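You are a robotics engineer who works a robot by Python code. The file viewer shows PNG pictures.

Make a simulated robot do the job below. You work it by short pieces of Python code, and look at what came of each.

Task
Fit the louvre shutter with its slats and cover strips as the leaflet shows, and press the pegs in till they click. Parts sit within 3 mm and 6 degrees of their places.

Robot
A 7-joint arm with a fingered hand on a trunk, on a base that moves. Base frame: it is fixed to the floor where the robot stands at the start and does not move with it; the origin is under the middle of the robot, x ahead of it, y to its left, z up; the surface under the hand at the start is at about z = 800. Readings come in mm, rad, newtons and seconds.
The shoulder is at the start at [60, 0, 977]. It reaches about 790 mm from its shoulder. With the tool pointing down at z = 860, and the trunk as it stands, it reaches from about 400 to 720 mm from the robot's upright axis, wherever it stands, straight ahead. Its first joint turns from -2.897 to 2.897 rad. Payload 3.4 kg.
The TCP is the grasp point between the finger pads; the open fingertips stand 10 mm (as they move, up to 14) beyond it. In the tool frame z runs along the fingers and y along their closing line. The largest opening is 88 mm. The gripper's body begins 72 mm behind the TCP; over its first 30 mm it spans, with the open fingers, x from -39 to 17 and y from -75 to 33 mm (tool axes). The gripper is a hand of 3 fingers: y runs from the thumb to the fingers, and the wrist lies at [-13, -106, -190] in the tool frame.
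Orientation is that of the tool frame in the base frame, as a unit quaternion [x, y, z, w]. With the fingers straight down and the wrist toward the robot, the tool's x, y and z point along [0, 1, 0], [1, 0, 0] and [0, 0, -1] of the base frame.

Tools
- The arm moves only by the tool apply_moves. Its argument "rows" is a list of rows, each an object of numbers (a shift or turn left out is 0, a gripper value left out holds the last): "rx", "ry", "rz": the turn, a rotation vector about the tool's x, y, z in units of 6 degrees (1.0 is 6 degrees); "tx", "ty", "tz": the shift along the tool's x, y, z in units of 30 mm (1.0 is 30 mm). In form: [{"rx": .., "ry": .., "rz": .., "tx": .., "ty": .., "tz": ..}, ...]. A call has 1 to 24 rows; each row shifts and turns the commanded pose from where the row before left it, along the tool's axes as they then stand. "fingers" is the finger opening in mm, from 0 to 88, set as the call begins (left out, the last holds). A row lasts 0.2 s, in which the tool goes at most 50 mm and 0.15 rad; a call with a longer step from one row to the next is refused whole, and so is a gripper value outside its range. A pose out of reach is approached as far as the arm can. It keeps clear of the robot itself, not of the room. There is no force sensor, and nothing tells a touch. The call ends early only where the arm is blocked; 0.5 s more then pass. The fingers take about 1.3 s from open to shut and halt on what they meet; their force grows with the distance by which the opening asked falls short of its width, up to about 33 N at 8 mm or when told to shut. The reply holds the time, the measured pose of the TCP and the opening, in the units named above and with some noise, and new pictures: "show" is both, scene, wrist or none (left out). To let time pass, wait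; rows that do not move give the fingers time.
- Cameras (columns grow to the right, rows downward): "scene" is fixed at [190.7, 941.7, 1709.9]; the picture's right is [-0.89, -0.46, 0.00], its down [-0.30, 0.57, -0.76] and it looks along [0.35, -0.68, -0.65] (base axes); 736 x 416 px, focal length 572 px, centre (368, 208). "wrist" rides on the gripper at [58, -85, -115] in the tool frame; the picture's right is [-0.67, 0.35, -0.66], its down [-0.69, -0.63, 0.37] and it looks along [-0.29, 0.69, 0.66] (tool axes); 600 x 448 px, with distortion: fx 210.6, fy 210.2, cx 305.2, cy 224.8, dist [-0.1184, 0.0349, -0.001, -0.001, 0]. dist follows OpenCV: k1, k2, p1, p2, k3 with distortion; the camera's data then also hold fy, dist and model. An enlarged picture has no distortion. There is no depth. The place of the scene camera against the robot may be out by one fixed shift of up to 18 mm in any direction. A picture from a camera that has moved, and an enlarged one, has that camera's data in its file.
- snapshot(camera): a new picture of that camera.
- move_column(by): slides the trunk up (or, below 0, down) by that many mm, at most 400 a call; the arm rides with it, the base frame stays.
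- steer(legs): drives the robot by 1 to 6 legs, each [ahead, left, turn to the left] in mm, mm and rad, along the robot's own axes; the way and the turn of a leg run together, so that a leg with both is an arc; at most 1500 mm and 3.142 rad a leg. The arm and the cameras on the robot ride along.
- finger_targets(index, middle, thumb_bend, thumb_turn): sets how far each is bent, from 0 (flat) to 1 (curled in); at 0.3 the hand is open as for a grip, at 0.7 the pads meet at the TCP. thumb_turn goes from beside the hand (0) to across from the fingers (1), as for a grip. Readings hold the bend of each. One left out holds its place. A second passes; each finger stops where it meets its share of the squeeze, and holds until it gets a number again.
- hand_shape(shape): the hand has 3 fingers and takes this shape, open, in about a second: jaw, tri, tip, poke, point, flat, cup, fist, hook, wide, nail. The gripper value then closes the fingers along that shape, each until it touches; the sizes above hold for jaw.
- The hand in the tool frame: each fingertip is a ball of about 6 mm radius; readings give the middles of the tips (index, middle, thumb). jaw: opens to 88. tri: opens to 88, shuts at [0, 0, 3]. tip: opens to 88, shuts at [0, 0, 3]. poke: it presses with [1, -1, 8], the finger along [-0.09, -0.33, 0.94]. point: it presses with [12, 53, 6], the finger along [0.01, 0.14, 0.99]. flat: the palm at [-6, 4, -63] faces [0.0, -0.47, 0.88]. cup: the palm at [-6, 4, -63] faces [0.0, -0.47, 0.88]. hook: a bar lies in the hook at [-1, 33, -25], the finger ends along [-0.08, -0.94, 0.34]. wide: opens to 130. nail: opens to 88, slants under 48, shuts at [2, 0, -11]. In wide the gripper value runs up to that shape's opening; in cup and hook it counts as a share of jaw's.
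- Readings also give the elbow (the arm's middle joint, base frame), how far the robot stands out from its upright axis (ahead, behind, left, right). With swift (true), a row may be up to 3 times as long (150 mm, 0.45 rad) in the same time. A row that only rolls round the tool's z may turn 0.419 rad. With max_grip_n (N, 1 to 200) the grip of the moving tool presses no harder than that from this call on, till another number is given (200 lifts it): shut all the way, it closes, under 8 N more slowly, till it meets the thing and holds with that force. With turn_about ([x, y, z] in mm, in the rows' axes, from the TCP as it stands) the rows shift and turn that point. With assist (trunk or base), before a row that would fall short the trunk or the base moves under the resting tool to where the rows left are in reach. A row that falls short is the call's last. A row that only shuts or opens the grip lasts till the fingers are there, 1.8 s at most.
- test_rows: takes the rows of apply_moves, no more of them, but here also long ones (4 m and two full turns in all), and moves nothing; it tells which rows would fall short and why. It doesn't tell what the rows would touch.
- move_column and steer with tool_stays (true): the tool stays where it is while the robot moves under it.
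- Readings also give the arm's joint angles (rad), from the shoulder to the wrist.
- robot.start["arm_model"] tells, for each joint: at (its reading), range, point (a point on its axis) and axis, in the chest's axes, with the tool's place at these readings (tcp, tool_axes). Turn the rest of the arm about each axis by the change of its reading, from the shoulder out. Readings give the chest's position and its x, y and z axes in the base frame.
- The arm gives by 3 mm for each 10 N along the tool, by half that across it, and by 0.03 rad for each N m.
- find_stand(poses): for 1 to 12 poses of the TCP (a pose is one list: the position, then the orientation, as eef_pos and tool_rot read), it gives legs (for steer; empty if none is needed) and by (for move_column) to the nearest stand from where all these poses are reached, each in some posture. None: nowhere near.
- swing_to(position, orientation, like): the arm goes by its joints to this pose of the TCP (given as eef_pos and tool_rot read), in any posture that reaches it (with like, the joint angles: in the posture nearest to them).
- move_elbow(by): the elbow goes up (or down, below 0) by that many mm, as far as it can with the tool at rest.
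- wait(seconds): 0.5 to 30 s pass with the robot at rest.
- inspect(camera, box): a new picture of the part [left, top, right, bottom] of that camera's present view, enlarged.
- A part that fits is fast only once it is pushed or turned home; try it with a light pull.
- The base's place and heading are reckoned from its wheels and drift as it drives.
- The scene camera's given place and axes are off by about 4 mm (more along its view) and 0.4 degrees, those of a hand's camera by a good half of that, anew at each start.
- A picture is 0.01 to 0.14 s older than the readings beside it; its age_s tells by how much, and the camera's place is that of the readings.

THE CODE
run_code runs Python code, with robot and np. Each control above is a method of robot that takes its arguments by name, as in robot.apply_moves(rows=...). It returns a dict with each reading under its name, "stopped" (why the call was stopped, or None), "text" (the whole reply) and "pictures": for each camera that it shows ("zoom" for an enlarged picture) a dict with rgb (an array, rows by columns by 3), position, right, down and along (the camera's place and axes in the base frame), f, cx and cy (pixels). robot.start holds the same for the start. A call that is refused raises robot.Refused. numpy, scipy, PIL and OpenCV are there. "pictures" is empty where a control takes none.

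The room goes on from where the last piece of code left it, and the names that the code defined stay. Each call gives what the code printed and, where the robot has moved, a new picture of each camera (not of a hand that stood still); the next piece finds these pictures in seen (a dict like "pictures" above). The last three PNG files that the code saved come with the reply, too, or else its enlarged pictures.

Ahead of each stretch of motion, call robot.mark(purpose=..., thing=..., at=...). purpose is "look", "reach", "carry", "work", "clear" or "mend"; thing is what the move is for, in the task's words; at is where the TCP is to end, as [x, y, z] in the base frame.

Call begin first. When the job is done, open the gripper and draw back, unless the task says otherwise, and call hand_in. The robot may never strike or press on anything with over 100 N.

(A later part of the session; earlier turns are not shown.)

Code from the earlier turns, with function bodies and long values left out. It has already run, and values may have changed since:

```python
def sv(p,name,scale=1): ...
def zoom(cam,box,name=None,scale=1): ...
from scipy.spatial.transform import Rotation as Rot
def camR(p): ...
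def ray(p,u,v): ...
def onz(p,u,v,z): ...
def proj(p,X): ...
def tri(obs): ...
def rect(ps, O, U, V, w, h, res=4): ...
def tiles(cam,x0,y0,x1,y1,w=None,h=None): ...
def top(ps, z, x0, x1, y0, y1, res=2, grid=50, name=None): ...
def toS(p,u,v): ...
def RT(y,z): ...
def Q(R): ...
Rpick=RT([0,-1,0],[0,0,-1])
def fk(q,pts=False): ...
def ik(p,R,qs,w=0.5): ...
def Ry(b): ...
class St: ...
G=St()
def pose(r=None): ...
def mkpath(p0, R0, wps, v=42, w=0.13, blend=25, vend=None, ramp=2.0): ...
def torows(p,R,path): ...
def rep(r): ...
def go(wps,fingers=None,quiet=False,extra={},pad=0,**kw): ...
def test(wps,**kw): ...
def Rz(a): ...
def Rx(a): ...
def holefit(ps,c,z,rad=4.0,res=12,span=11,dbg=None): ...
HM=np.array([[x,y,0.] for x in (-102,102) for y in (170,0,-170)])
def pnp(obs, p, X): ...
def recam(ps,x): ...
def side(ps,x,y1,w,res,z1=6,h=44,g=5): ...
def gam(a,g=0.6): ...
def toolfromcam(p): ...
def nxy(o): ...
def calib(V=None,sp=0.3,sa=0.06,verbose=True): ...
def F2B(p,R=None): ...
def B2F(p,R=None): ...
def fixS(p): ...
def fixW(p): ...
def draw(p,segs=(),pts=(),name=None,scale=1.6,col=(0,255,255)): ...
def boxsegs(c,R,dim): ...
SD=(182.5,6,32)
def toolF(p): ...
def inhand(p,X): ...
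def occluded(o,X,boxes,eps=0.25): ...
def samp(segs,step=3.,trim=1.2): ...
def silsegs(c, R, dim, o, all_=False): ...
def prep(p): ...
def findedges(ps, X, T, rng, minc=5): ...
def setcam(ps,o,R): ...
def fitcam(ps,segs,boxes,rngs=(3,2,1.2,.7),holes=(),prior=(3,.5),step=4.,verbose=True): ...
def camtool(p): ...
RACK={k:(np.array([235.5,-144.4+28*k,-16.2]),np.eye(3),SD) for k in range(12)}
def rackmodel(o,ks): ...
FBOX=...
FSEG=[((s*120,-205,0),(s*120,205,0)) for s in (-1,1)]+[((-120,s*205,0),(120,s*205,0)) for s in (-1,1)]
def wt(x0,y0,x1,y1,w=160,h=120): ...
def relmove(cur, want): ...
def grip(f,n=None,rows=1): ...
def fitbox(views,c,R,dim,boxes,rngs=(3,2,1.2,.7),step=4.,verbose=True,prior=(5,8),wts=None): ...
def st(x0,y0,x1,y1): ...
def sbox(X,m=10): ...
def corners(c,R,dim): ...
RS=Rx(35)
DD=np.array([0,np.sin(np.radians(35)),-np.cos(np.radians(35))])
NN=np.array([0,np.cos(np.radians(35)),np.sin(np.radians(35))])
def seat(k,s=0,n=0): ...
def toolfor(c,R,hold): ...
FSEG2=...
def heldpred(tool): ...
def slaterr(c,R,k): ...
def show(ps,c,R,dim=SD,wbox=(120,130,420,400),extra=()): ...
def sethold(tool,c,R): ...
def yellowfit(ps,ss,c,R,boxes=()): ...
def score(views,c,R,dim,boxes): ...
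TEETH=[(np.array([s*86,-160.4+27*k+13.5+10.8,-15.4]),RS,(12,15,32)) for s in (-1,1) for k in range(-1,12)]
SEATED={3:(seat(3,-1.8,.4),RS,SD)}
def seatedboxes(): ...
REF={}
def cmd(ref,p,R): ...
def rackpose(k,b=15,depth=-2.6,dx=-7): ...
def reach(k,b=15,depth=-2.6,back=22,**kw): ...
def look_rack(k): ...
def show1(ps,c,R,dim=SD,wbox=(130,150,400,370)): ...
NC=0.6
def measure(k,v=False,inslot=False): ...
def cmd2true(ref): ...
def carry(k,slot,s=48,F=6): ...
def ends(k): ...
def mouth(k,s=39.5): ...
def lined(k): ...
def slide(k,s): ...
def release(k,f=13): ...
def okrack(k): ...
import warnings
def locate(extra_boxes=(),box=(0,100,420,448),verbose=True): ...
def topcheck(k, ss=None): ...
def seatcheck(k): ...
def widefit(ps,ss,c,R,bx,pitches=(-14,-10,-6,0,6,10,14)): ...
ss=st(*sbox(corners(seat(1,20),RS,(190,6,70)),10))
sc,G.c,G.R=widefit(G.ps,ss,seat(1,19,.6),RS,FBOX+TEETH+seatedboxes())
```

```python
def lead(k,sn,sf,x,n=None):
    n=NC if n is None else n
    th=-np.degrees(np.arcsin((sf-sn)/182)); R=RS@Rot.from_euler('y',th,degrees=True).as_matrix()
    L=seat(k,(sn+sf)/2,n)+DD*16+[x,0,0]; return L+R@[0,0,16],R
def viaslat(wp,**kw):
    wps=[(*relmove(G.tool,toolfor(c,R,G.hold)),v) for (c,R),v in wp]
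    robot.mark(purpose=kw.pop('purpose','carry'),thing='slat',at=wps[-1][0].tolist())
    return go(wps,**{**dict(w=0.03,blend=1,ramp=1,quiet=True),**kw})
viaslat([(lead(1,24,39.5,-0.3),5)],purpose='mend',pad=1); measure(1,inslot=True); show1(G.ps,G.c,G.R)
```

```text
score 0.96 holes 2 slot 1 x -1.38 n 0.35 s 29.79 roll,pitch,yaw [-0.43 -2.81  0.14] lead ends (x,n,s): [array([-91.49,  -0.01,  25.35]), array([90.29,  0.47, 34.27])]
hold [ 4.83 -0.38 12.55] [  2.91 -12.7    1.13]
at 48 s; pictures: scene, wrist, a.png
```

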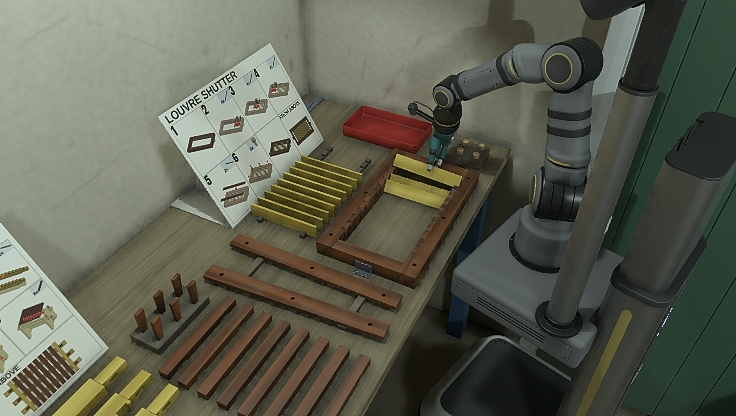

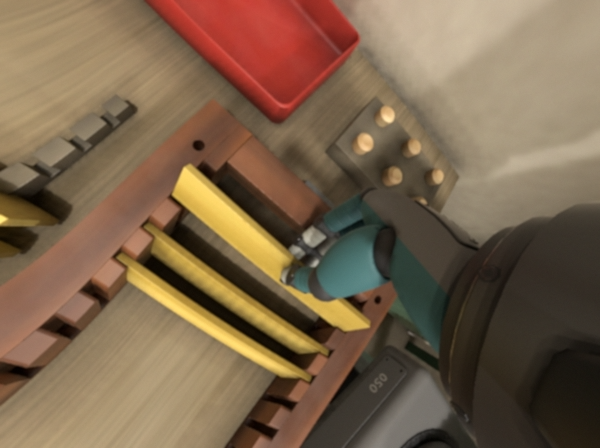

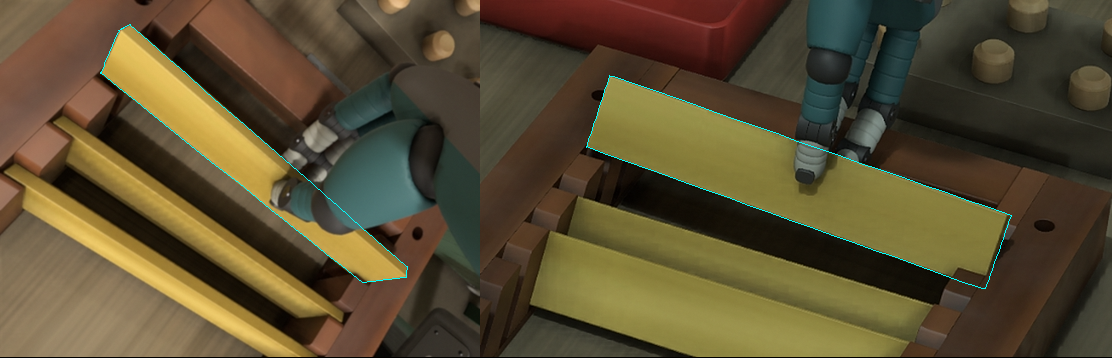

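```python
viaslat([(lead(1,24,27,-0.3,.4),3),(lead(1,17,17,0,.4),5)]); measure(1,inslot=True)
e=ends(1)
if G.sc>.7 and abs(e[0,2]-e[1,2])<5: release(1,12)
else: show1(G.ps,G.c,G.R)
```

```text
score 0.89 holes 2 slot 1 x 0.32 n 0.48 s 18.04 roll,pitch,yaw [ 0.8   2.26 -0.  ] lead ends (x,n,s): [array([-91.24,   0.69,  21.64]), array([90.62,  0.72, 14.46])]
hold [ 4.67 -0.54 12.83] [  3.74 -10.42   1.34]
at 49 s; pictures: scene, wrist, a.png
```

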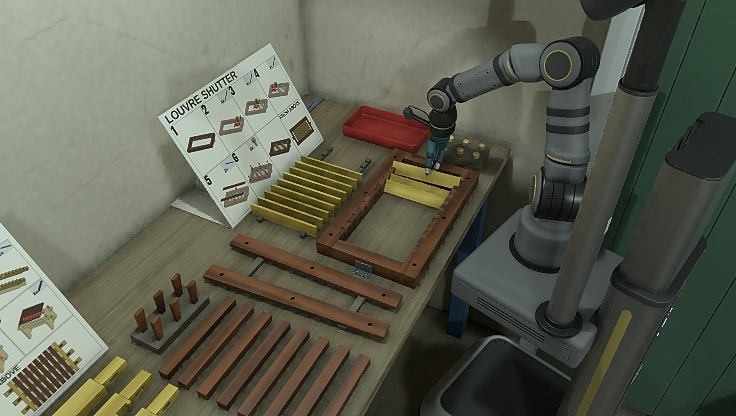

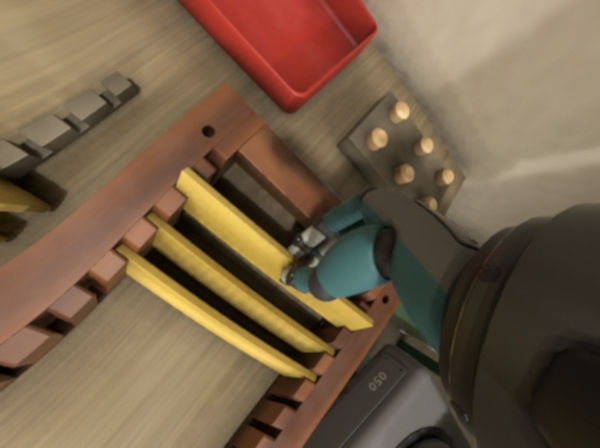

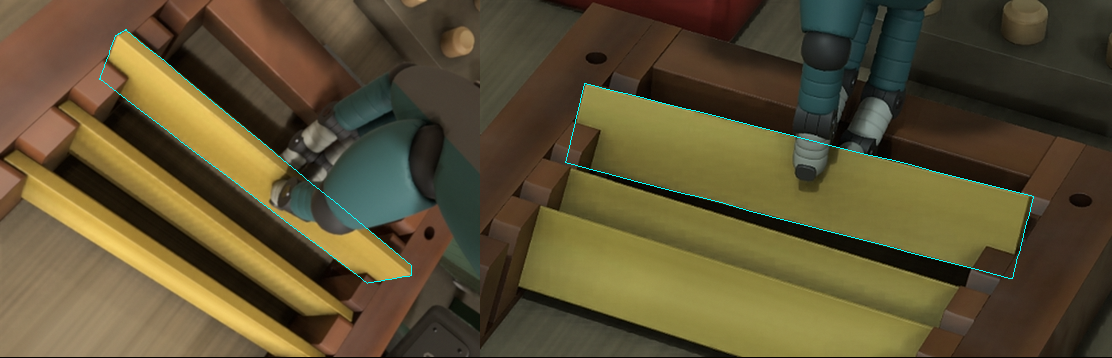

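```python
viaslat([(lead(1,14,15,0.1,.5),4)]); measure(1,inslot=True)
e=ends(1)
if G.sc>.7 and abs(e[0,2]-e[1,2])<6: release(1,12)
else: show1(G.ps,G.c,G.R)
```

```text
score 0.90 holes 1 slot 1 x -0.74 n 0.37 s 13.75 roll,pitch,yaw [ 0.68  1.12 -0.  ] lead ends (x,n,s): [array([-92.03,   0.55,  15.54]), array([89.93,  0.57, 11.97])]
hold [ 4.39 -0.53 13.13] [ 4.16 -9.26  1.47]
t 51.3 stop None pos [ 575.4 -154.1  840.2] err [1.13 1.18 0.1 ] rot err(deg) [-0.07 -0.12 -0.22] w 10.4 q [ 1.03  0.19  0.95  2.16 -0.32  0.81  1.49]
tips [[7.0, 12.3, 3.0], [-8.8, 10.0, 2.2], [0.3, -11.4, 2.9]] [0.65, 0.67, 0.66, 1.0]
at 51 s; pictures: scene, wrist, a.png
```

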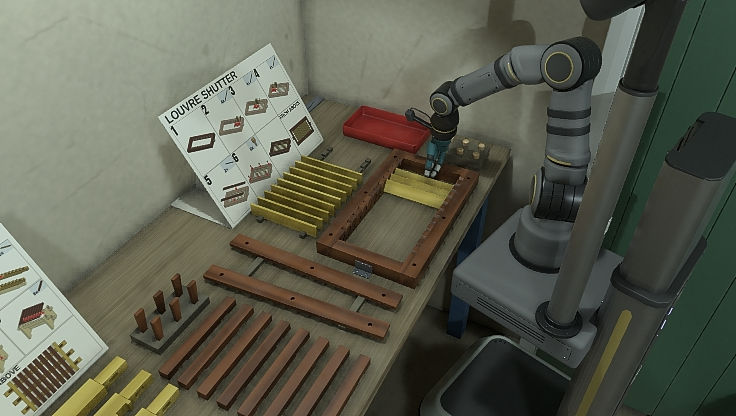

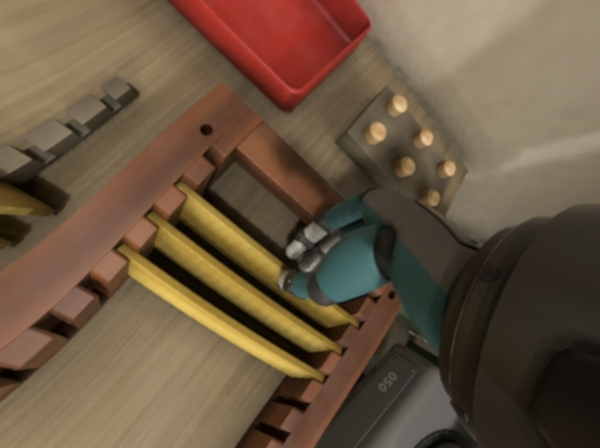

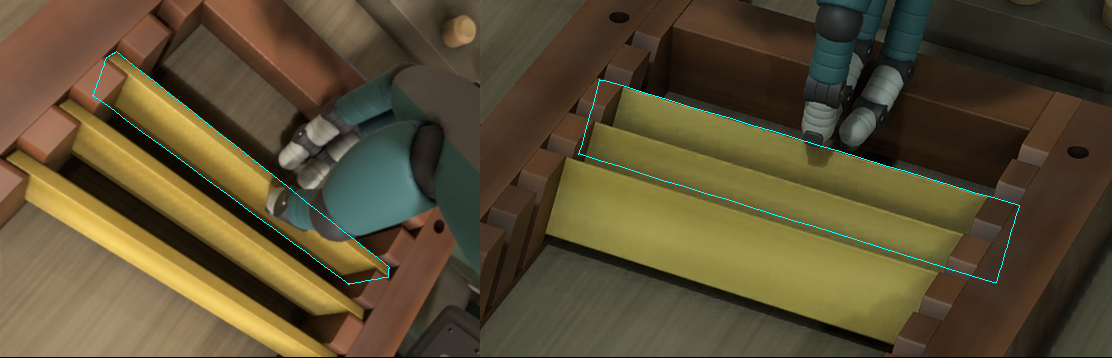

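```python
RO=[(np.array([226.3,-144.8,-2.5])-B2F([806.45,-163.77,832.54]))]
RO+=[RO[0]+[-.46,.5,-.28],RO[0]+[.45,-1.2,0]]
RRO=[np.radians([.05,.1,-.05])*0]
def setrackref():
    cp,cR,tp,tR=REF['rack']; o=np.mean(RO[-5:],0); REF['rack']=(cp,cR,B2F(cp)+o,tR)
def look_rack(k):
    ps=wt(40,180,440,448); ks=[j for j in RACK if k-3<=j<=k+4]
    fitcam(ps,rackmodel(ps[0]['position'],ks)+FSEG,list(RACK.values())+FBOX,verbose=False)
    G.tool=camtool(ps[0]); G.ps=ps; REF['rack']=(G.cp.copy(),G.cR.copy())+G.tool; RO.append(G.tool[0]-B2F(G.cp)); setrackref()
    print('tool rel. slat',G.tool[0]-[235.5,-144.4+28*k,0],np.degrees(Rot.from_matrix(G.tool[1]@Rpick.T).as_rotvec()),'offset',RO[-1])
def fetch(k,slot,b=15,depth=-2.6,dx=-5,s=50):
    setrackref(); reach(k,b,depth,dx=dx)
    p,R=rackpose(k,b,depth,dx); e=p-G.tool[0]
    if abs(e[1])>1.2 or abs(e[2])>1.2:
        if abs(e).max()>4: print('off too far'); return
        t=relmove(G.tool,(p,G.tool[1])); go([t],v=3,ramp=1,quiet=True); look_rack(k)
    G.dhold=(np.array([0,-.2,-.4]),Rot.from_rotvec(np.radians([.4,0,-.7])).as_matrix())
    carry(k,slot,s=s)
fetch(3,0,b=2,depth=-1.6,dx=-4)
```

```text
12 rows t 54.8 stop None pos [813.7 -79.6 833.8] err [1.79 0.85 0.22] rot err(deg) [ 0.32  0.13 -0.16] w 10.9 q [-0.18  1.12  0.52  0.78 -1.12  1.56  2.  ]
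tool rel. slat [-2.03 -0.6  -1.86] [-1.46 -1.51 -2.63] offset [ 2.87 -0.29 -1.79]
t 55.9 stop None pos [813.6 -79.7 833.5] err [ 1.69  0.75 -0.08] rot err(deg) [ 0.32  0.13 -0.16] w 2.5 q [-0.18  1.12  0.52  0.78 -1.12  1.56  2.  ]
tips [[4.6, 8.2, 3.9], [-9.6, 7.6, 3.2], [-0.5, -6.8, 1.1]] [0.69, 0.68, 0.69, 1.0]
14 rows t 59.7 stop None pos [ 578.4 -202.3  871.5] err [0.15 2.18 1.22] rot err(deg) [ 0.12 -0.12 -0.21] w 0.2 q [ 1.04  0.28  0.87  1.95 -0.33  1.02  1.37]
[[4.9, 5.8, 3.8], [-8.9, 6.9, 2.8], [-1.2, -7.9, 2.6]]
score 0.92 holes 1 slot 0 x -0.40 n 1.77 s 50.40 roll,pitch,yaw [ 0.68  1.05 -1.12] lead ends (x,n,s): [array([-91.65,   3.74,  52.09]), array([90.28,  0.19, 48.73])]
hold [ 2.29 -0.54 13.88] [  2.19 -12.     2.49]
settling [ 0.68  0.51 -0.48] [ 0.99 -1.51  0.45]
at 60 s; pictures: scene, wrist, a.png
```

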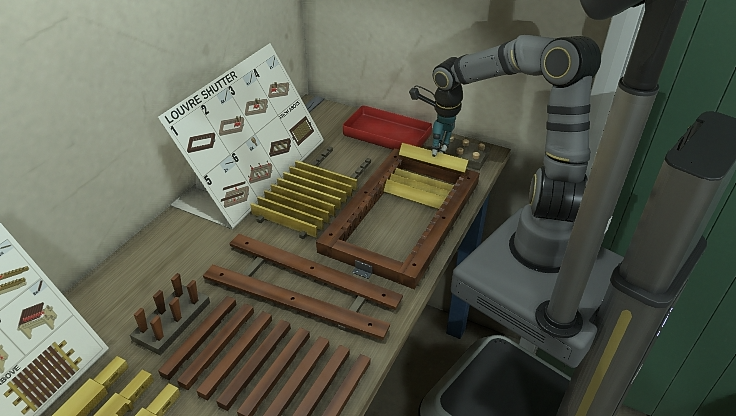

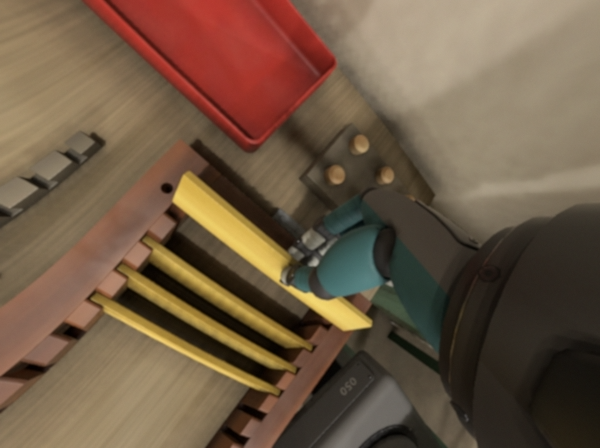

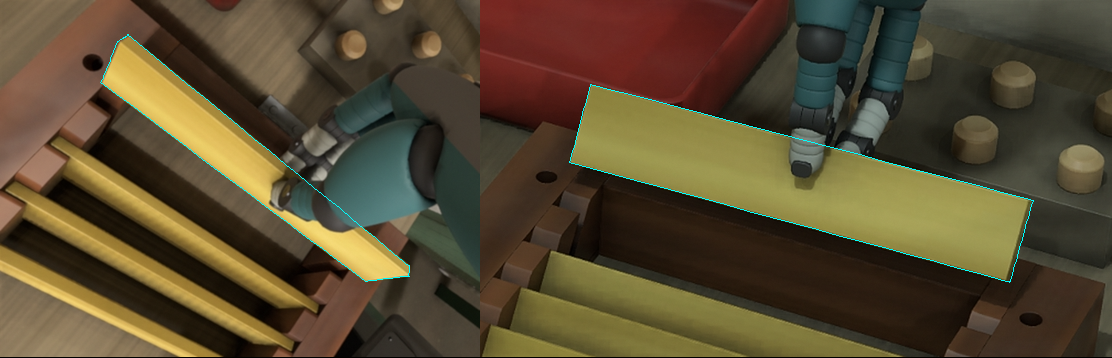

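```python
def nearin(k):
    viaslat([(lead(k,38.5,46,1.3,.5),6),(lead(k,30.5,39.5,1.3,.4),4),(lead(k,29.5,39,-.5,.4),2.5)],pad=1); measure(k,inslot=True)
    e=ends(k); return G.sc>.75 and e[0,2]<33 and abs(e[0,1])<1.3 and abs(e[1,1])<2.5 and e[1,0]<1.2 and e[1,2]<46
def farin(k,s):
    e=ends(k); x0=min(e[:,0].mean()-0.3,-0.5) if e[:,0].mean()>-.6 else -.8
    wp=[(lead(k,e[0,2]-.5,min(37.5,e[1,2]-.5),x0,.4),3),(lead(k,max(27,s)-.5,30,x0,.4),4)]
    wp+=[(lead(k,s-.7,s+.7,-.3,.5),7 if s<20 else 4)]
    viaslat(wp); measure(k,inslot=True)
    e=ends(k); return G.sc>.7 and abs(e[:,1]).max()<1.3 and abs(e[0,2]-e[1,2])<6 and e[:,2].max()<s+4
def insert(k,s,f=12):
    if nearin(k) and farin(k,s): release(k,f); return True
    show1(G.ps,G.c,G.R); return False
if nearin(0): farin(0,25)
show1(G.ps,G.c,G.R); print(G.tool[0],[G.tool[0]+G.tool[1]@t for t in G.r['fingertips']])
```

```text
score 0.94 holes 1 slot 0 x -0.67 n -0.35 s 33.33 roll,pitch,yaw [-0.74 -2.55 -0.33] lead ends (x,n,s): [array([-90.87,  -0.07,  29.29]), array([90.95, -1.06, 37.39])]
hold [ 2.03 -0.55 14.08] [  1.69 -11.81   1.97]
score 0.89 holes 1 slot 0 x -0.57 n -0.15 s 25.46 roll,pitch,yaw [ 2.15 -0.42  0.08] lead ends (x,n,s): [array([-91.45,   0.33,  24.8 ]), array([90.55,  0.56, 26.14])]
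hold [ 2.25 -0.9  13.92] [  3.73 -11.92   2.31]
[  -3.67 -172.54   16.45] [array([   1.26, -175.61,   10.25]), array([ -12.6 , -176.25,   10.04]), array([  -3.36, -164.54,   18.46])]
at 63 s; pictures: scene, wrist, a.png
```

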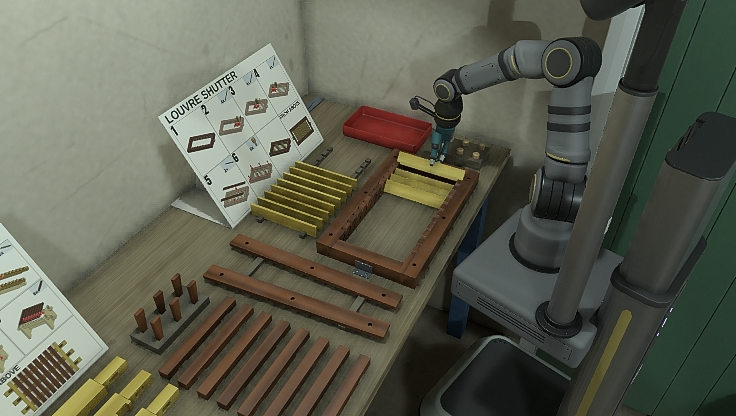

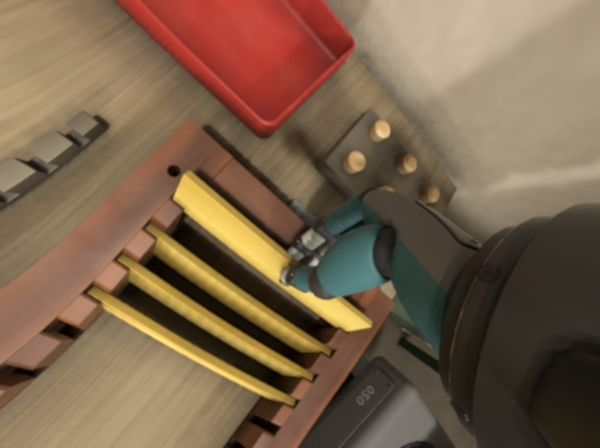

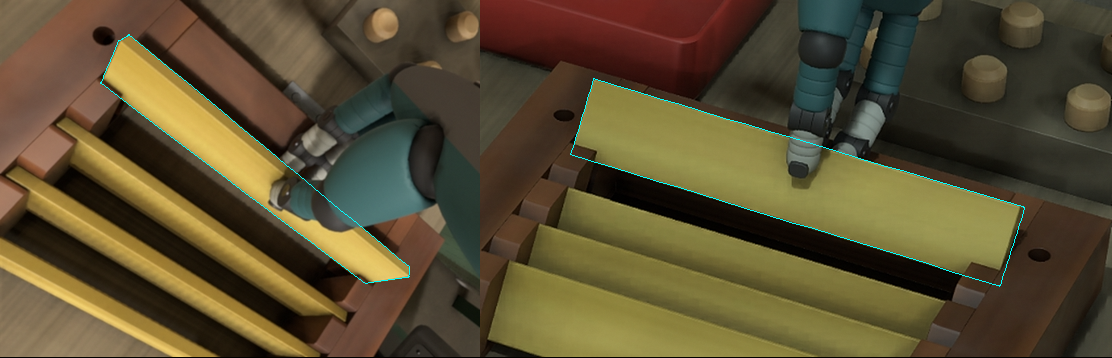

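```python
release(0,12)
```

```text
t 64.1 stop None pos [ 578.2 -189.7  851. ] err [1.06 1.15 1.23] rot err(deg) [-0.12  0.02  0.14] w 9.8 q [ 1.08  0.28  0.92  2.04 -0.35  0.91  1.41]
tips [[5.3, 11.1, 4.0], [-9.1, 10.7, 3.2], [0.1, -12.7, 3.3]] [0.64, 0.66, 0.66, 1.0]
at 64 s; pictures: scene, wrist, a.png
```

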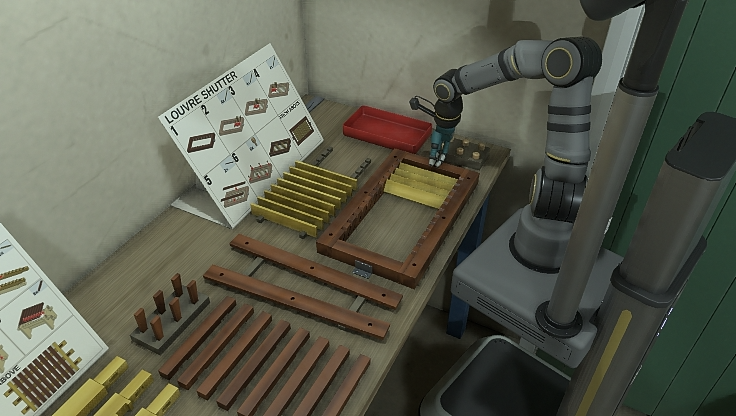

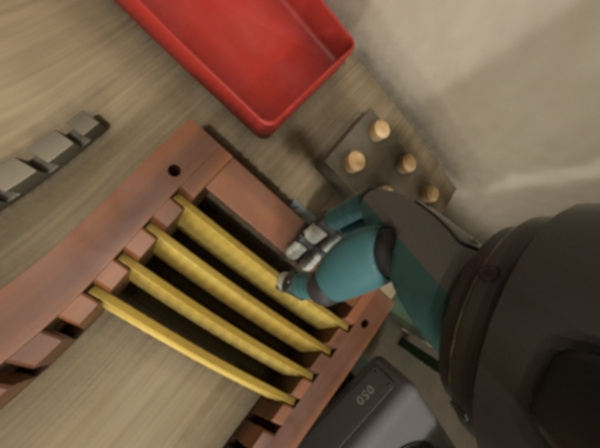

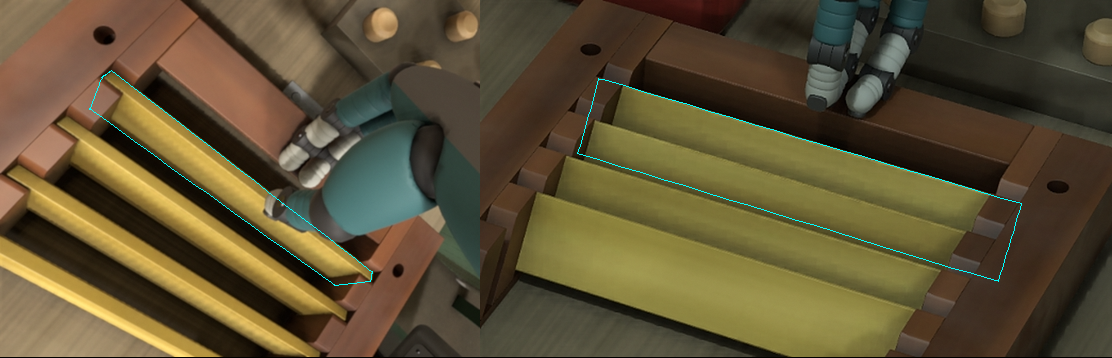

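```python
G.open=12
fetch(4,7,b=10,depth=-2.3)
if G.sc>.8: ok=insert(7,9)
```

```text
12 rows t 67.1 stop None pos [811.3 -51.6 833.2] err [0.8  1.02 0.24] rot err(deg) [-0.08  0.22  0.03] w 9.8 q [-0.16  1.    0.55  1.05 -1.17  1.44  2.25]
tool rel. slat [-5.17 -0.37 -1.84] [ -2.05 -10.36  -2.12] offset [ 1.22  0.12 -1.13]
t 68.1 stop None pos [811.3 -51.7 833.1] err [0.8  0.92 0.14] rot err(deg) [-0.08  0.22  0.03] w 0.4 q [-0.16  1.    0.55  1.05 -1.17  1.44  2.25]
tips [[4.9, 6.8, 3.7], [-9.6, 8.3, 3.3], [-0.2, -7.2, 3.5]] [0.68, 0.68, 0.7, 1.0]
13 rows t 71.3 stop None pos [576.2 -14.7 870.9] err [-0.04  0.79  0.4 ] rot err(deg) [-0.01  0.11  0.03] w 0.4 q [ 0.67 -0.14  0.94  2.27  0.03  0.84  1.72]
[[4.9, 6.8, 3.7], [-9.6, 8.3, 3.3], [-0.2, -7.2, 3.5]]
score 0.95 holes 1 slot 7 x -0.56 n -0.50 s 50.66 roll,pitch,yaw [ 1.34 -0.37 -0.8 ] lead ends (x,n,s): [array([-91.44,   1.16,  50.09]), array([90.54, -1.41, 51.24])]
hold [ 2.79 -0.04 14.51] [ 3.26 -4.82  2.42]
settling [ 0.3   1.   -0.52] [1.49 0.15 0.28]
score 0.94 holes 3 slot 7 x -1.12 n 1.57 s 33.73 roll,pitch,yaw [-0.17 -1.62 -0.84] lead ends (x,n,s): [array([-91.62,   2.85,  31.16]), array([90.28,  0.19, 36.31])]
hold [ 2.26 -0.1  14.15] [ 2.94 -3.51  1.46]
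at 73 s; pictures: scene, wrist, a.png
```

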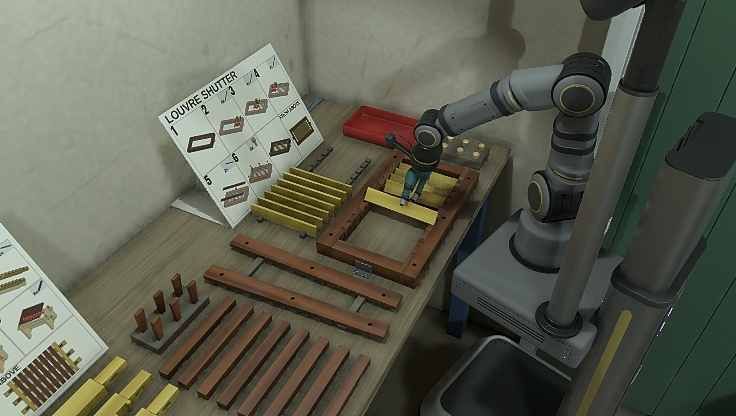

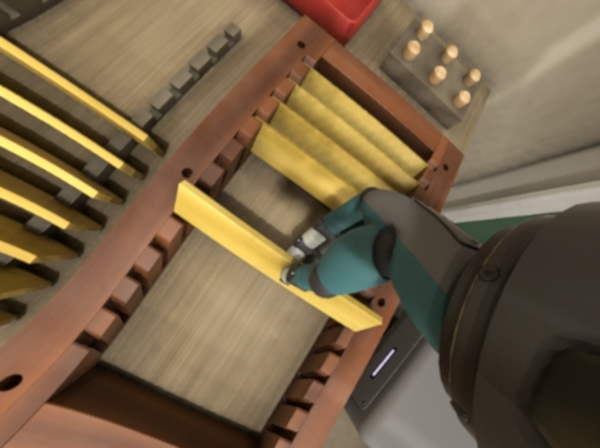

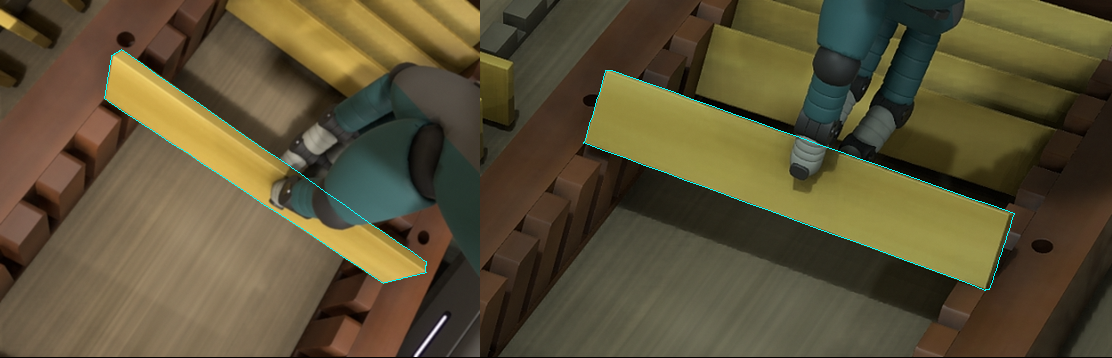

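```python
viaslat([(lead(7,32,38,-.3,0.0),2),(lead(7,29.5,38,-.5,0.0),2.5)],pad=1,purpose='mend'); measure(7,inslot=True); show1(G.ps,G.c,G.R)
```

```text
score 0.95 holes 2 slot 7 x -1.18 n -1.14 s 33.65 roll,pitch,yaw [ 0.46 -2.83 -0.66] lead ends (x,n,s): [array([-91.27,   0.04,  29.18]), array([90.49, -2.08, 38.17])]
hold [ 2.35 -0.12 14.23] [ 3.66 -3.72  0.95]
at 74 s; pictures: scene, wrist, a.png
```

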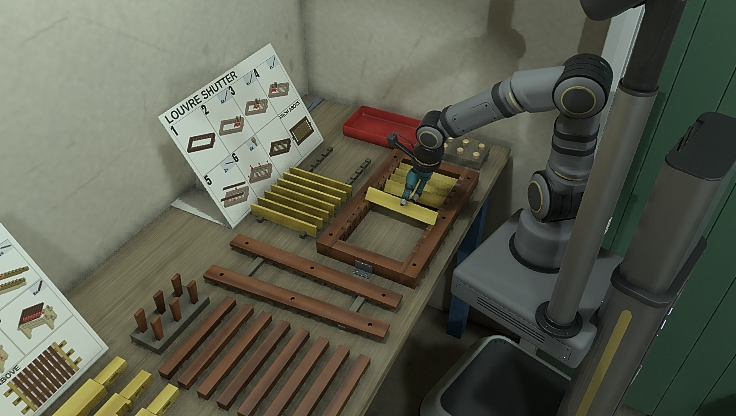

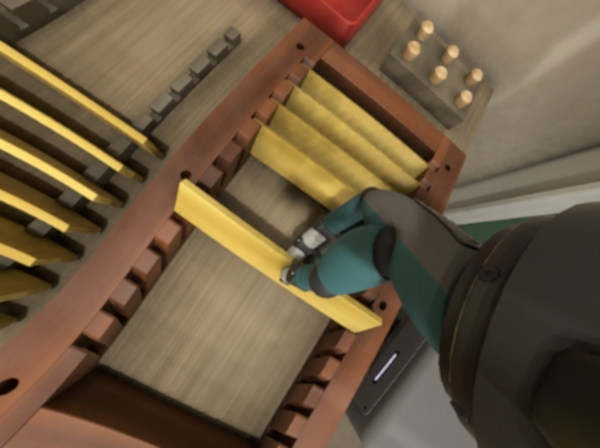

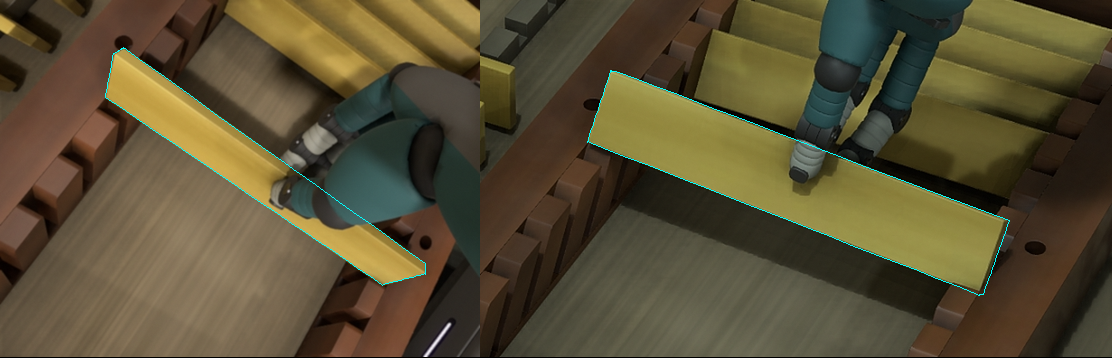

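```python
def nearin(k):
    viaslat([(lead(k,38.5,46,1.3,.1),6),(lead(k,30.5,39.5,1.3,-.1),4),(lead(k,29.5,39,-.5,0),2.5)],pad=1); measure(k,inslot=True)
    e=ends(k); return G.sc>.75 and e[0,2]<33 and -1.6<e[0,1]<1.0 and abs(e[1,1])<3.5 and e[1,0]<1.2 and e[1,2]<46
def farin(k,s):
    e=ends(k); x0=max(min(e[:,0].mean()-0.2,-0.5),-.9)
    wp=[(lead(k,e[0,2]-.3,min(37.5,e[1,2]-.3),x0,.2),2.5),(lead(k,max(27,s)-.5,30,x0,.1),4)]
    wp+=[(lead(k,s-.7,s+.7,-.3,.3),7 if s<20 else 4)]
    viaslat(wp); measure(k,inslot=True)
    e=ends(k); return G.sc>.7 and abs(e[:,1]).max()<1.3 and abs(e[0,2]-e[1,2])<6 and e[:,2].max()<s+4
if farin(7,10): release(7,12)
else: show1(G.ps,G.c,G.R)
```

```text
score 0.85 holes 1 slot 7 x -0.08 n 1.08 s 10.06 roll,pitch,yaw [-3.05 -1.14 -0.  ] lead ends (x,n,s): [array([-90.75,   0.18,   8.27]), array([91.22,  0.27, 11.9 ])]
hold [ 2.45 -0.09 13.78] [ 0.51 -4.38  0.83]
t 76.5 stop None pos [577.2  10.2 837.6] err [ 1.37  1.81 -0.5 ] rot err(deg) [0.03 0.13 0.23] w 10.1 q [ 0.67 -0.03  1.08  2.34 -0.16  0.69  1.97]
tips [[6.3, 11.6, 3.9], [-9.8, 11.4, 2.3], [0.4, -13.1, 2.9]] [0.64, 0.65, 0.66, 1.0]
at 77 s; pictures: scene, wrist, a.png
```

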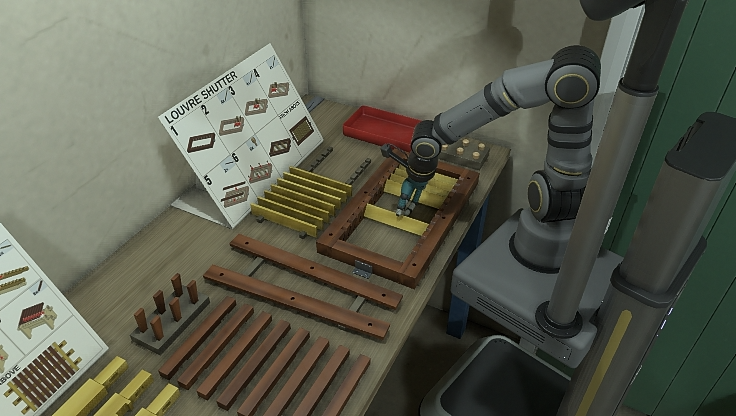

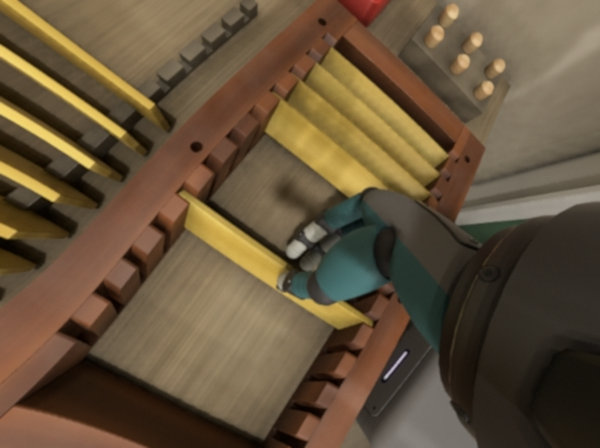

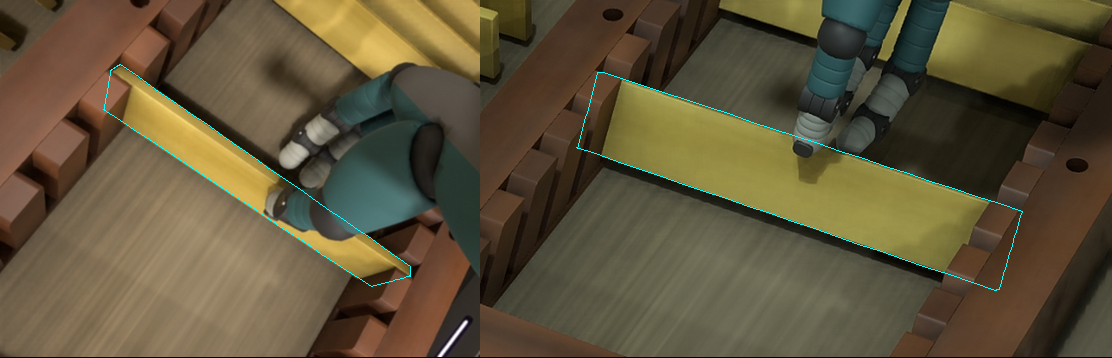

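```python
fetch(5,6,b=10,depth=-2.5)
if G.sc>.8: ok=insert(6,11)
```

```text
11 rows t 79.5 stop None pos [811.6 -22.8 832.7] err [0.98 2.01 0.02] rot err(deg) [0.15 0.05 0.07] w 10.1 q [-0.2   1.05  0.62  0.98 -1.21  1.51  2.27]
tool rel. slat [-4.61 -0.59 -2.2 ] [ -1.36 -10.06  -2.54] offset [ 1.76  0.08 -1.2 ]
t 80.5 stop None pos [811.6 -22.7 832.7] err [0.98 2.11 0.02] rot err(deg) [0.15 0.05 0.07] w 0.2 q [-0.2   1.05  0.62  0.98 -1.21  1.51  2.27]
tips [[4.7, 7.2, 4.5], [-8.7, 7.9, 3.0], [0.6, -7.0, 2.8]] [0.69, 0.68, 0.7, 1.0]
13 rows t 83.3 stop None pos [574.7 -44.  870.5] err [-1.7  -0.49  0.29] rot err(deg) [ 0.09 -0.05 -0.21] w 0.2 q [ 0.91 -0.15  1.06  2.27  0.1   0.84  1.57]
[[4.7, 7.2, 4.5], [-8.7, 7.9, 3.0], [0.6, -7.0, 2.8]]
score 0.90 holes 1 slot 6 x -1.46 n -1.93 s 51.56 roll,pitch,yaw [-0.77  2.07 -1.62] lead ends (x,n,s): [array([-92.94,   0.46,  54.84]), array([88.87, -4.73, 48.3 ])]
hold [ 2.02  0.17 14.06] [ 0.49 -2.62  1.98]
settling [-0.04  1.25 -0.51] [-0.71 -2.32  0.55]
score 0.88 holes 1 slot 6 x -0.11 n -0.36 s 33.89 roll,pitch,yaw [ 1.28 -4.59  0.34] lead ends (x,n,s): [array([-89.54,  -0.46,  26.65]), array([91.88,  0.45, 41.23])]
hold [ 2.48  0.25 14.39] [ 1.75 -4.39  1.97]
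score 0.89 holes 2 slot 6 x -0.63 n 0.75 s 10.83 roll,pitch,yaw [-0.68 -1.5  -0.02] lead ends (x,n,s): [array([-91.18,   0.58,   8.45]), array([90.76,  0.53, 13.22])]
hold [ 2.22  1.03 14.33] [ 1.16 -5.2   2.23]
t 88.9 stop None pos [576.3 -17.  839.6] err [0.23 1.26 0.86] rot err(deg) [ 0.12 -0.15 -0.21] w 11.3 q [ 0.95 -0.05  1.24  2.33 -0.06  0.7   1.79]
tips [[5.2, 12.4, 3.7], [-8.4, 12.5, 3.0], [-1.3, -13.0, 4.0]] [0.65, 0.64, 0.66, 1.0]
at 89 s; pictures: scene, wrist, a.png
```

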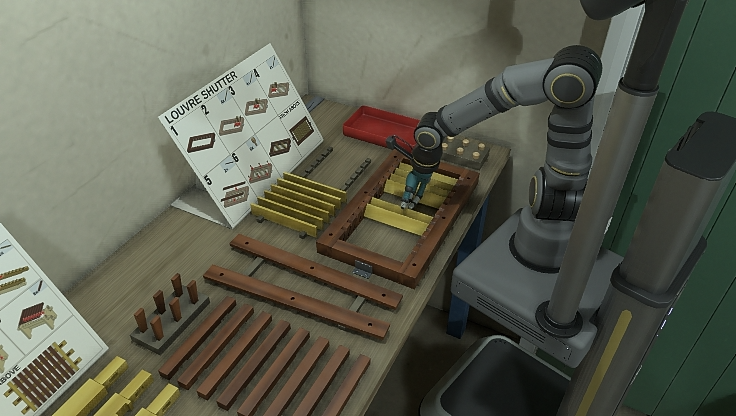

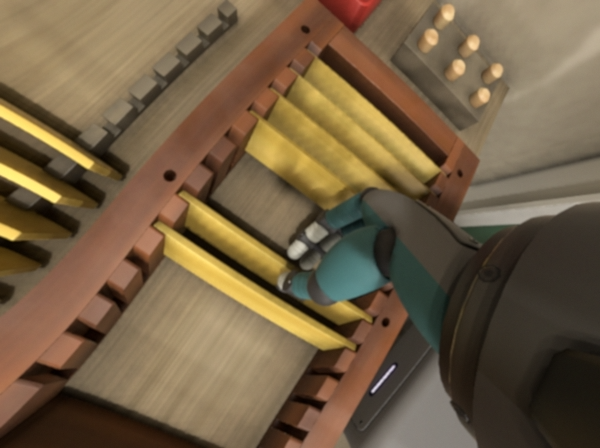

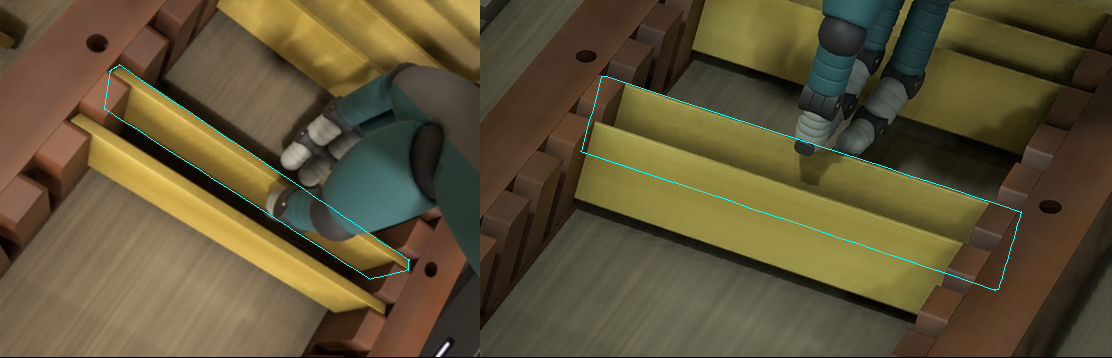

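```python
def rackpose(k,b=15,depth=-2.6,dx=-7): return np.array([235.5+dx,-144.4+28*k-0.7,depth]),Rz(-2.3)@Rx(-1.5)@Ry(b)@Rpick
def fetch(k,slot,b=15,depth=-2.6,dx=-5,s=50):
    setrackref(); reach(k,b,depth,dx=dx)
    p,R=rackpose(k,b,depth,dx); e=p-G.tool[0]; G.sc=0
    if abs(e[1])>1.4 or abs(e[2])>1.3:
        if abs(e).max()>4: print('off too far'); return
        t=relmove(G.tool,(p,G.tool[1])); go([t],v=3,ramp=1,quiet=True); look_rack(k)
    G.dhold=(np.array([0.2,.7,-.5]),Rot.from_rotvec(np.radians([.5,-1.2,.3])).as_matrix())
    carry(k,slot,s=s)
fetch(6,5,b=10,depth=-2.5)
if G.sc>.8: ok=insert(5,16)
```

```text
11 rows t 91.5 stop None pos [811.6   5.2 833. ] err [1.06 1.58 0.35] rot err(deg) [-0.07  0.31 -0.11] w 11.0 q [-0.27  1.09  0.62  0.9  -1.21  1.56  2.28]
tool rel. slat [-5.33 -0.4  -2.06] [-1.9  -9.75 -2.04] offset [ 1.2  -0.16 -1.01]
t 92.5 stop None pos [811.7   5.4 833.2] err [1.16 1.78 0.55] rot err(deg) [ 0.05  0.42 -0.1 ] w 0.0 q [-0.27  1.09  0.62  0.9  -1.21  1.56  2.28]
tips [[5.0, 6.4, 3.6], [-9.3, 8.1, 4.2], [0.2, -7.5, 2.9]] [0.68, 0.68, 0.7, 1.0]
13 rows t 95.4 stop None pos [575.2 -68.  871.7] err [-0.59  0.84  1.79] rot err(deg) [ 0.1  -0.24 -0.04] w 0.0 q [ 0.99 -0.17  1.07  2.28  0.12  0.81  1.45]
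[[4.7, 5.5, 2.8], [-9.1, 3.9, 2.5], [-0.3, -2.4, 1.3]]
score 0.34 holes 2 slot 5 x -3.42 n 0.25 s 50.90 roll,pitch,yaw [ 37.19  -3.04 -11.74] lead ends (x,n,s): [array([-90.65,  28.5 ,  55.52]), array([87.43, -8.98, 52.8 ])]
hold [-0.41  0.64 12.2 ] [39.87 -6.09 -8.65]
settling [-3.25  1.67 -2.62] [35.06  0.16 18.77]
at 95 s; pictures: scene, wrist, a.png
```

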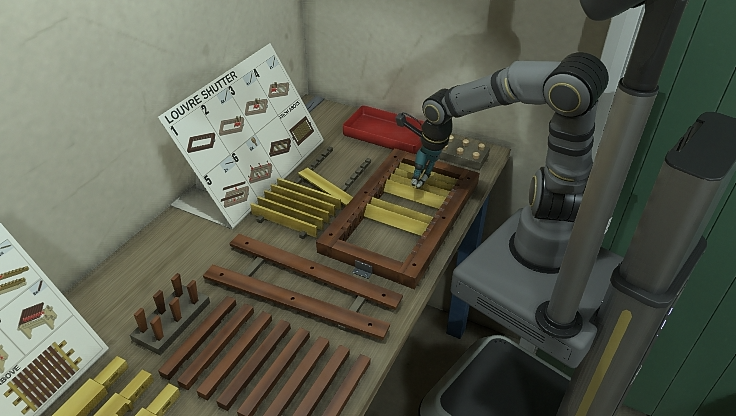

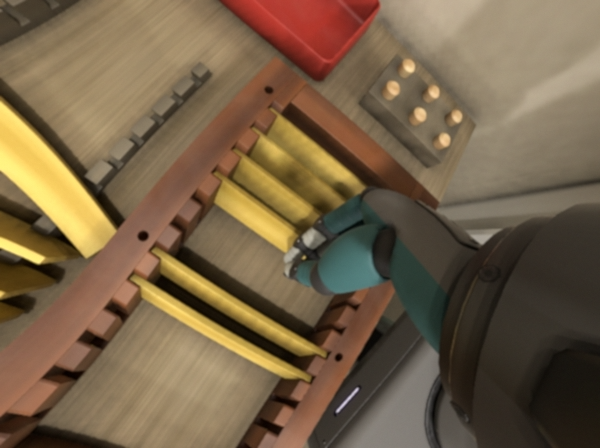

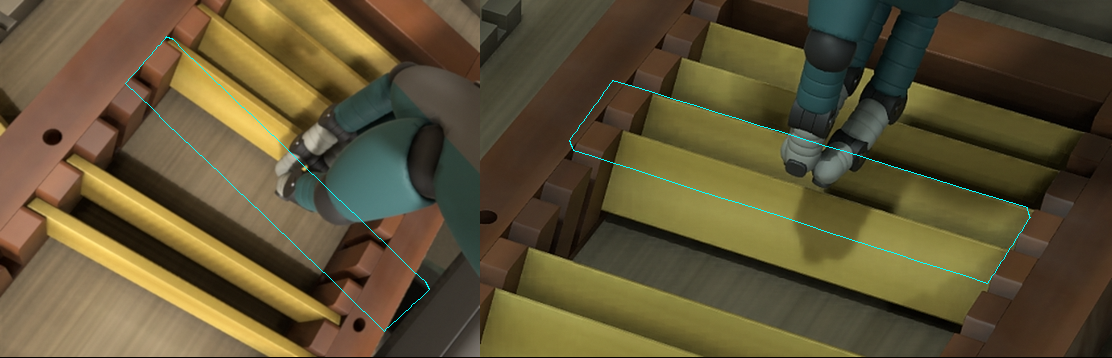

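```python
G.open=0
zs=fixS(zoom('scene',[275,150,385,222])); draw(zs,name='a.png',scale=1.5)
ps=G.ps; z=fixW(zoom('wrist',[0,80,200,330])); setcam([z],ps[0]['position'],camR(ps[0])); draw(z,name='b.png',scale=1.5)
ss=st(275,150,385,222)
top(ss,-10,110,350,-70,100,4,20,'c.png')
```

```text
at 95 s; pictures: a.png, b.png, c.png
```

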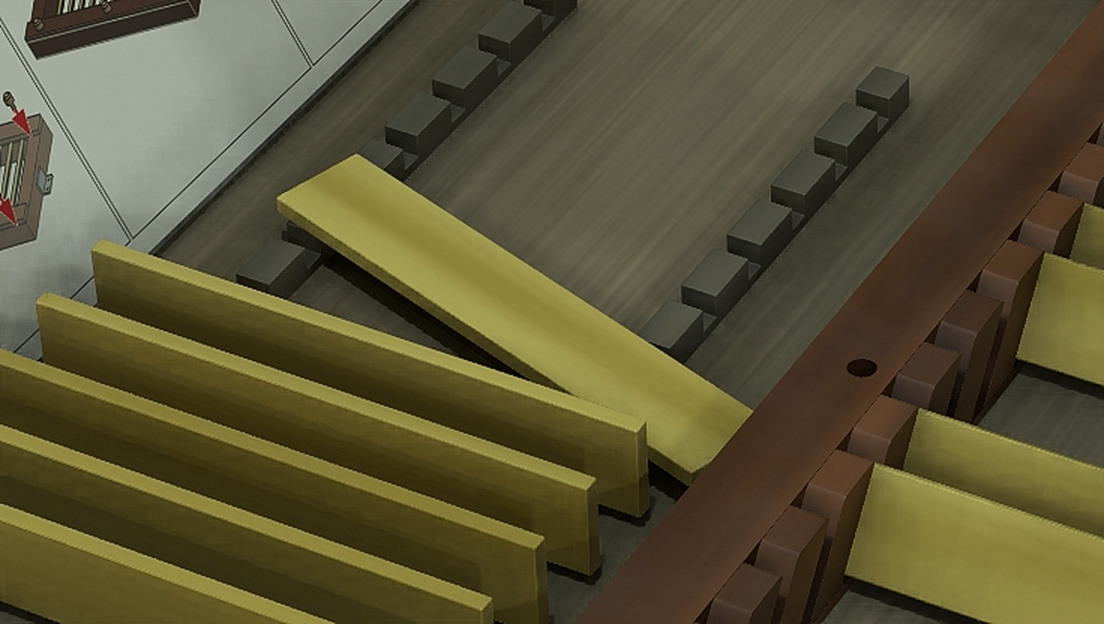

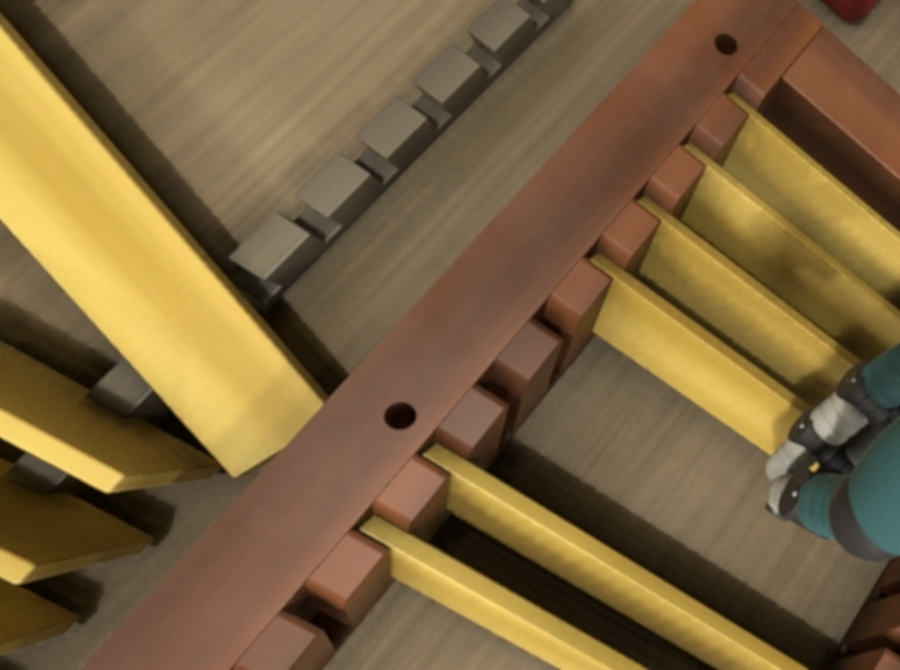

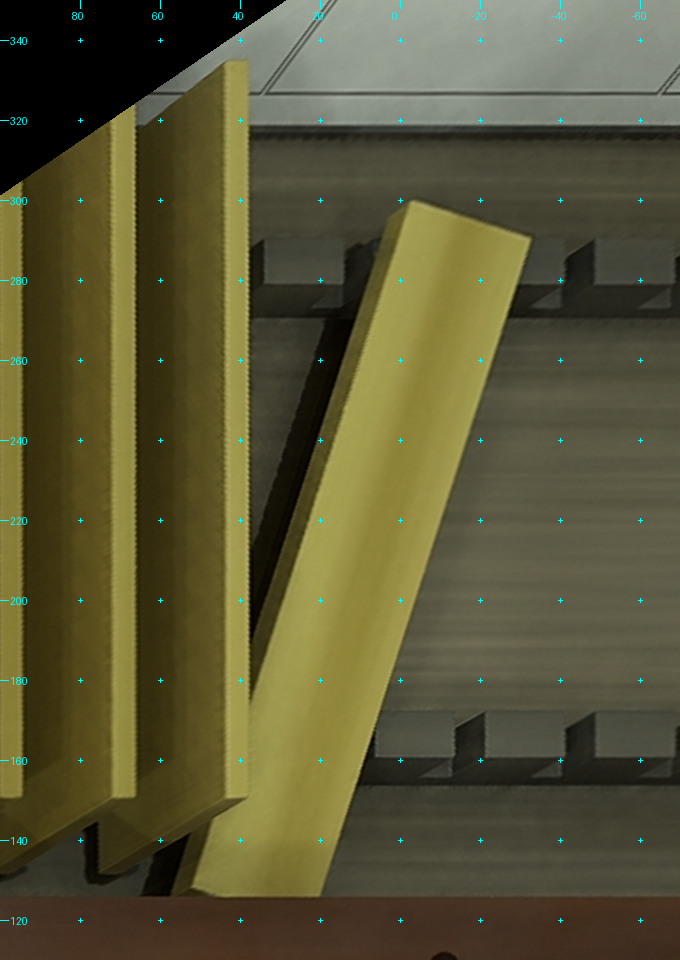

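```python
def rot_xyz(r,p,y): return Rot.from_euler('xyz',[r,p,y],degrees=True).as_matrix()
pw=wt(0,80,200,330); setcam(pw,G.ps[0]['position'],camR(G.ps[0]))
best=None
for yw in (-15,-18):
  for cx,cy in ((206,17),(208,14)):
    c,R=fitbox([pw,ss],np.array([cx,cy,-17.]),rot_xyz(90,0,yw),SD,FBOX+list(RACK.values()),rngs=(6,4,2,1,.7),verbose=False)
    sc=score([pw,ss],c,R,SD,FBOX+list(RACK.values()))
    if best is None or sc>best[0]: best=(sc,c,R)
sc,c,R=best; FALL=(c,R,SD); print(sc,c,Rot.from_matrix(R).as_euler('xyz',degrees=True)); print(corners(*FALL))
for k in range(7,12):
    c1,R1_=fitbox([ss],*RACK[k],[v for j,v in RACK.items() if j!=k]+FBOX,rngs=(2,1,.7),prior=(.5,.5))
draw(zs,[(c+R@a,c+R@b) for a,b in silsegs(c,R,SD,zs['position'])],name='a.png',scale=1.2)
```

```text
0.470873786407767 [204.74  12.54 -11.28] [ 91.91  -1.65 -16.53]
[[121.94  53.89 -16.38]
 [112.87  23.22 -17.45]
 [121.72  53.75 -10.39]
 [112.65  23.08 -11.45]
 [296.83   2.   -11.11]
 [287.76 -28.67 -12.18]
 [296.6    1.85  -5.11]
 [287.54 -28.82  -6.18]]
box [ 0.13 -0.48  0.38] [-0.96  0.07 -0.09] [(89, 88)]
box [-0.01 -0.43  0.39] [-0.66  0.4  -0.34] [(69, 65)]
box [ 0.09 -0.24  0.43] [-0.12  0.2  -0.2 ] [(55, 54)]
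box [ 0.17 -0.18  0.43] [ 0.01  0.15 -0.08] [(38, 36)]
box [-0.   -0.32  0.27] [0.05 0.01 0.01] [(20, 20)]
at 95 s; pictures: a.png
```

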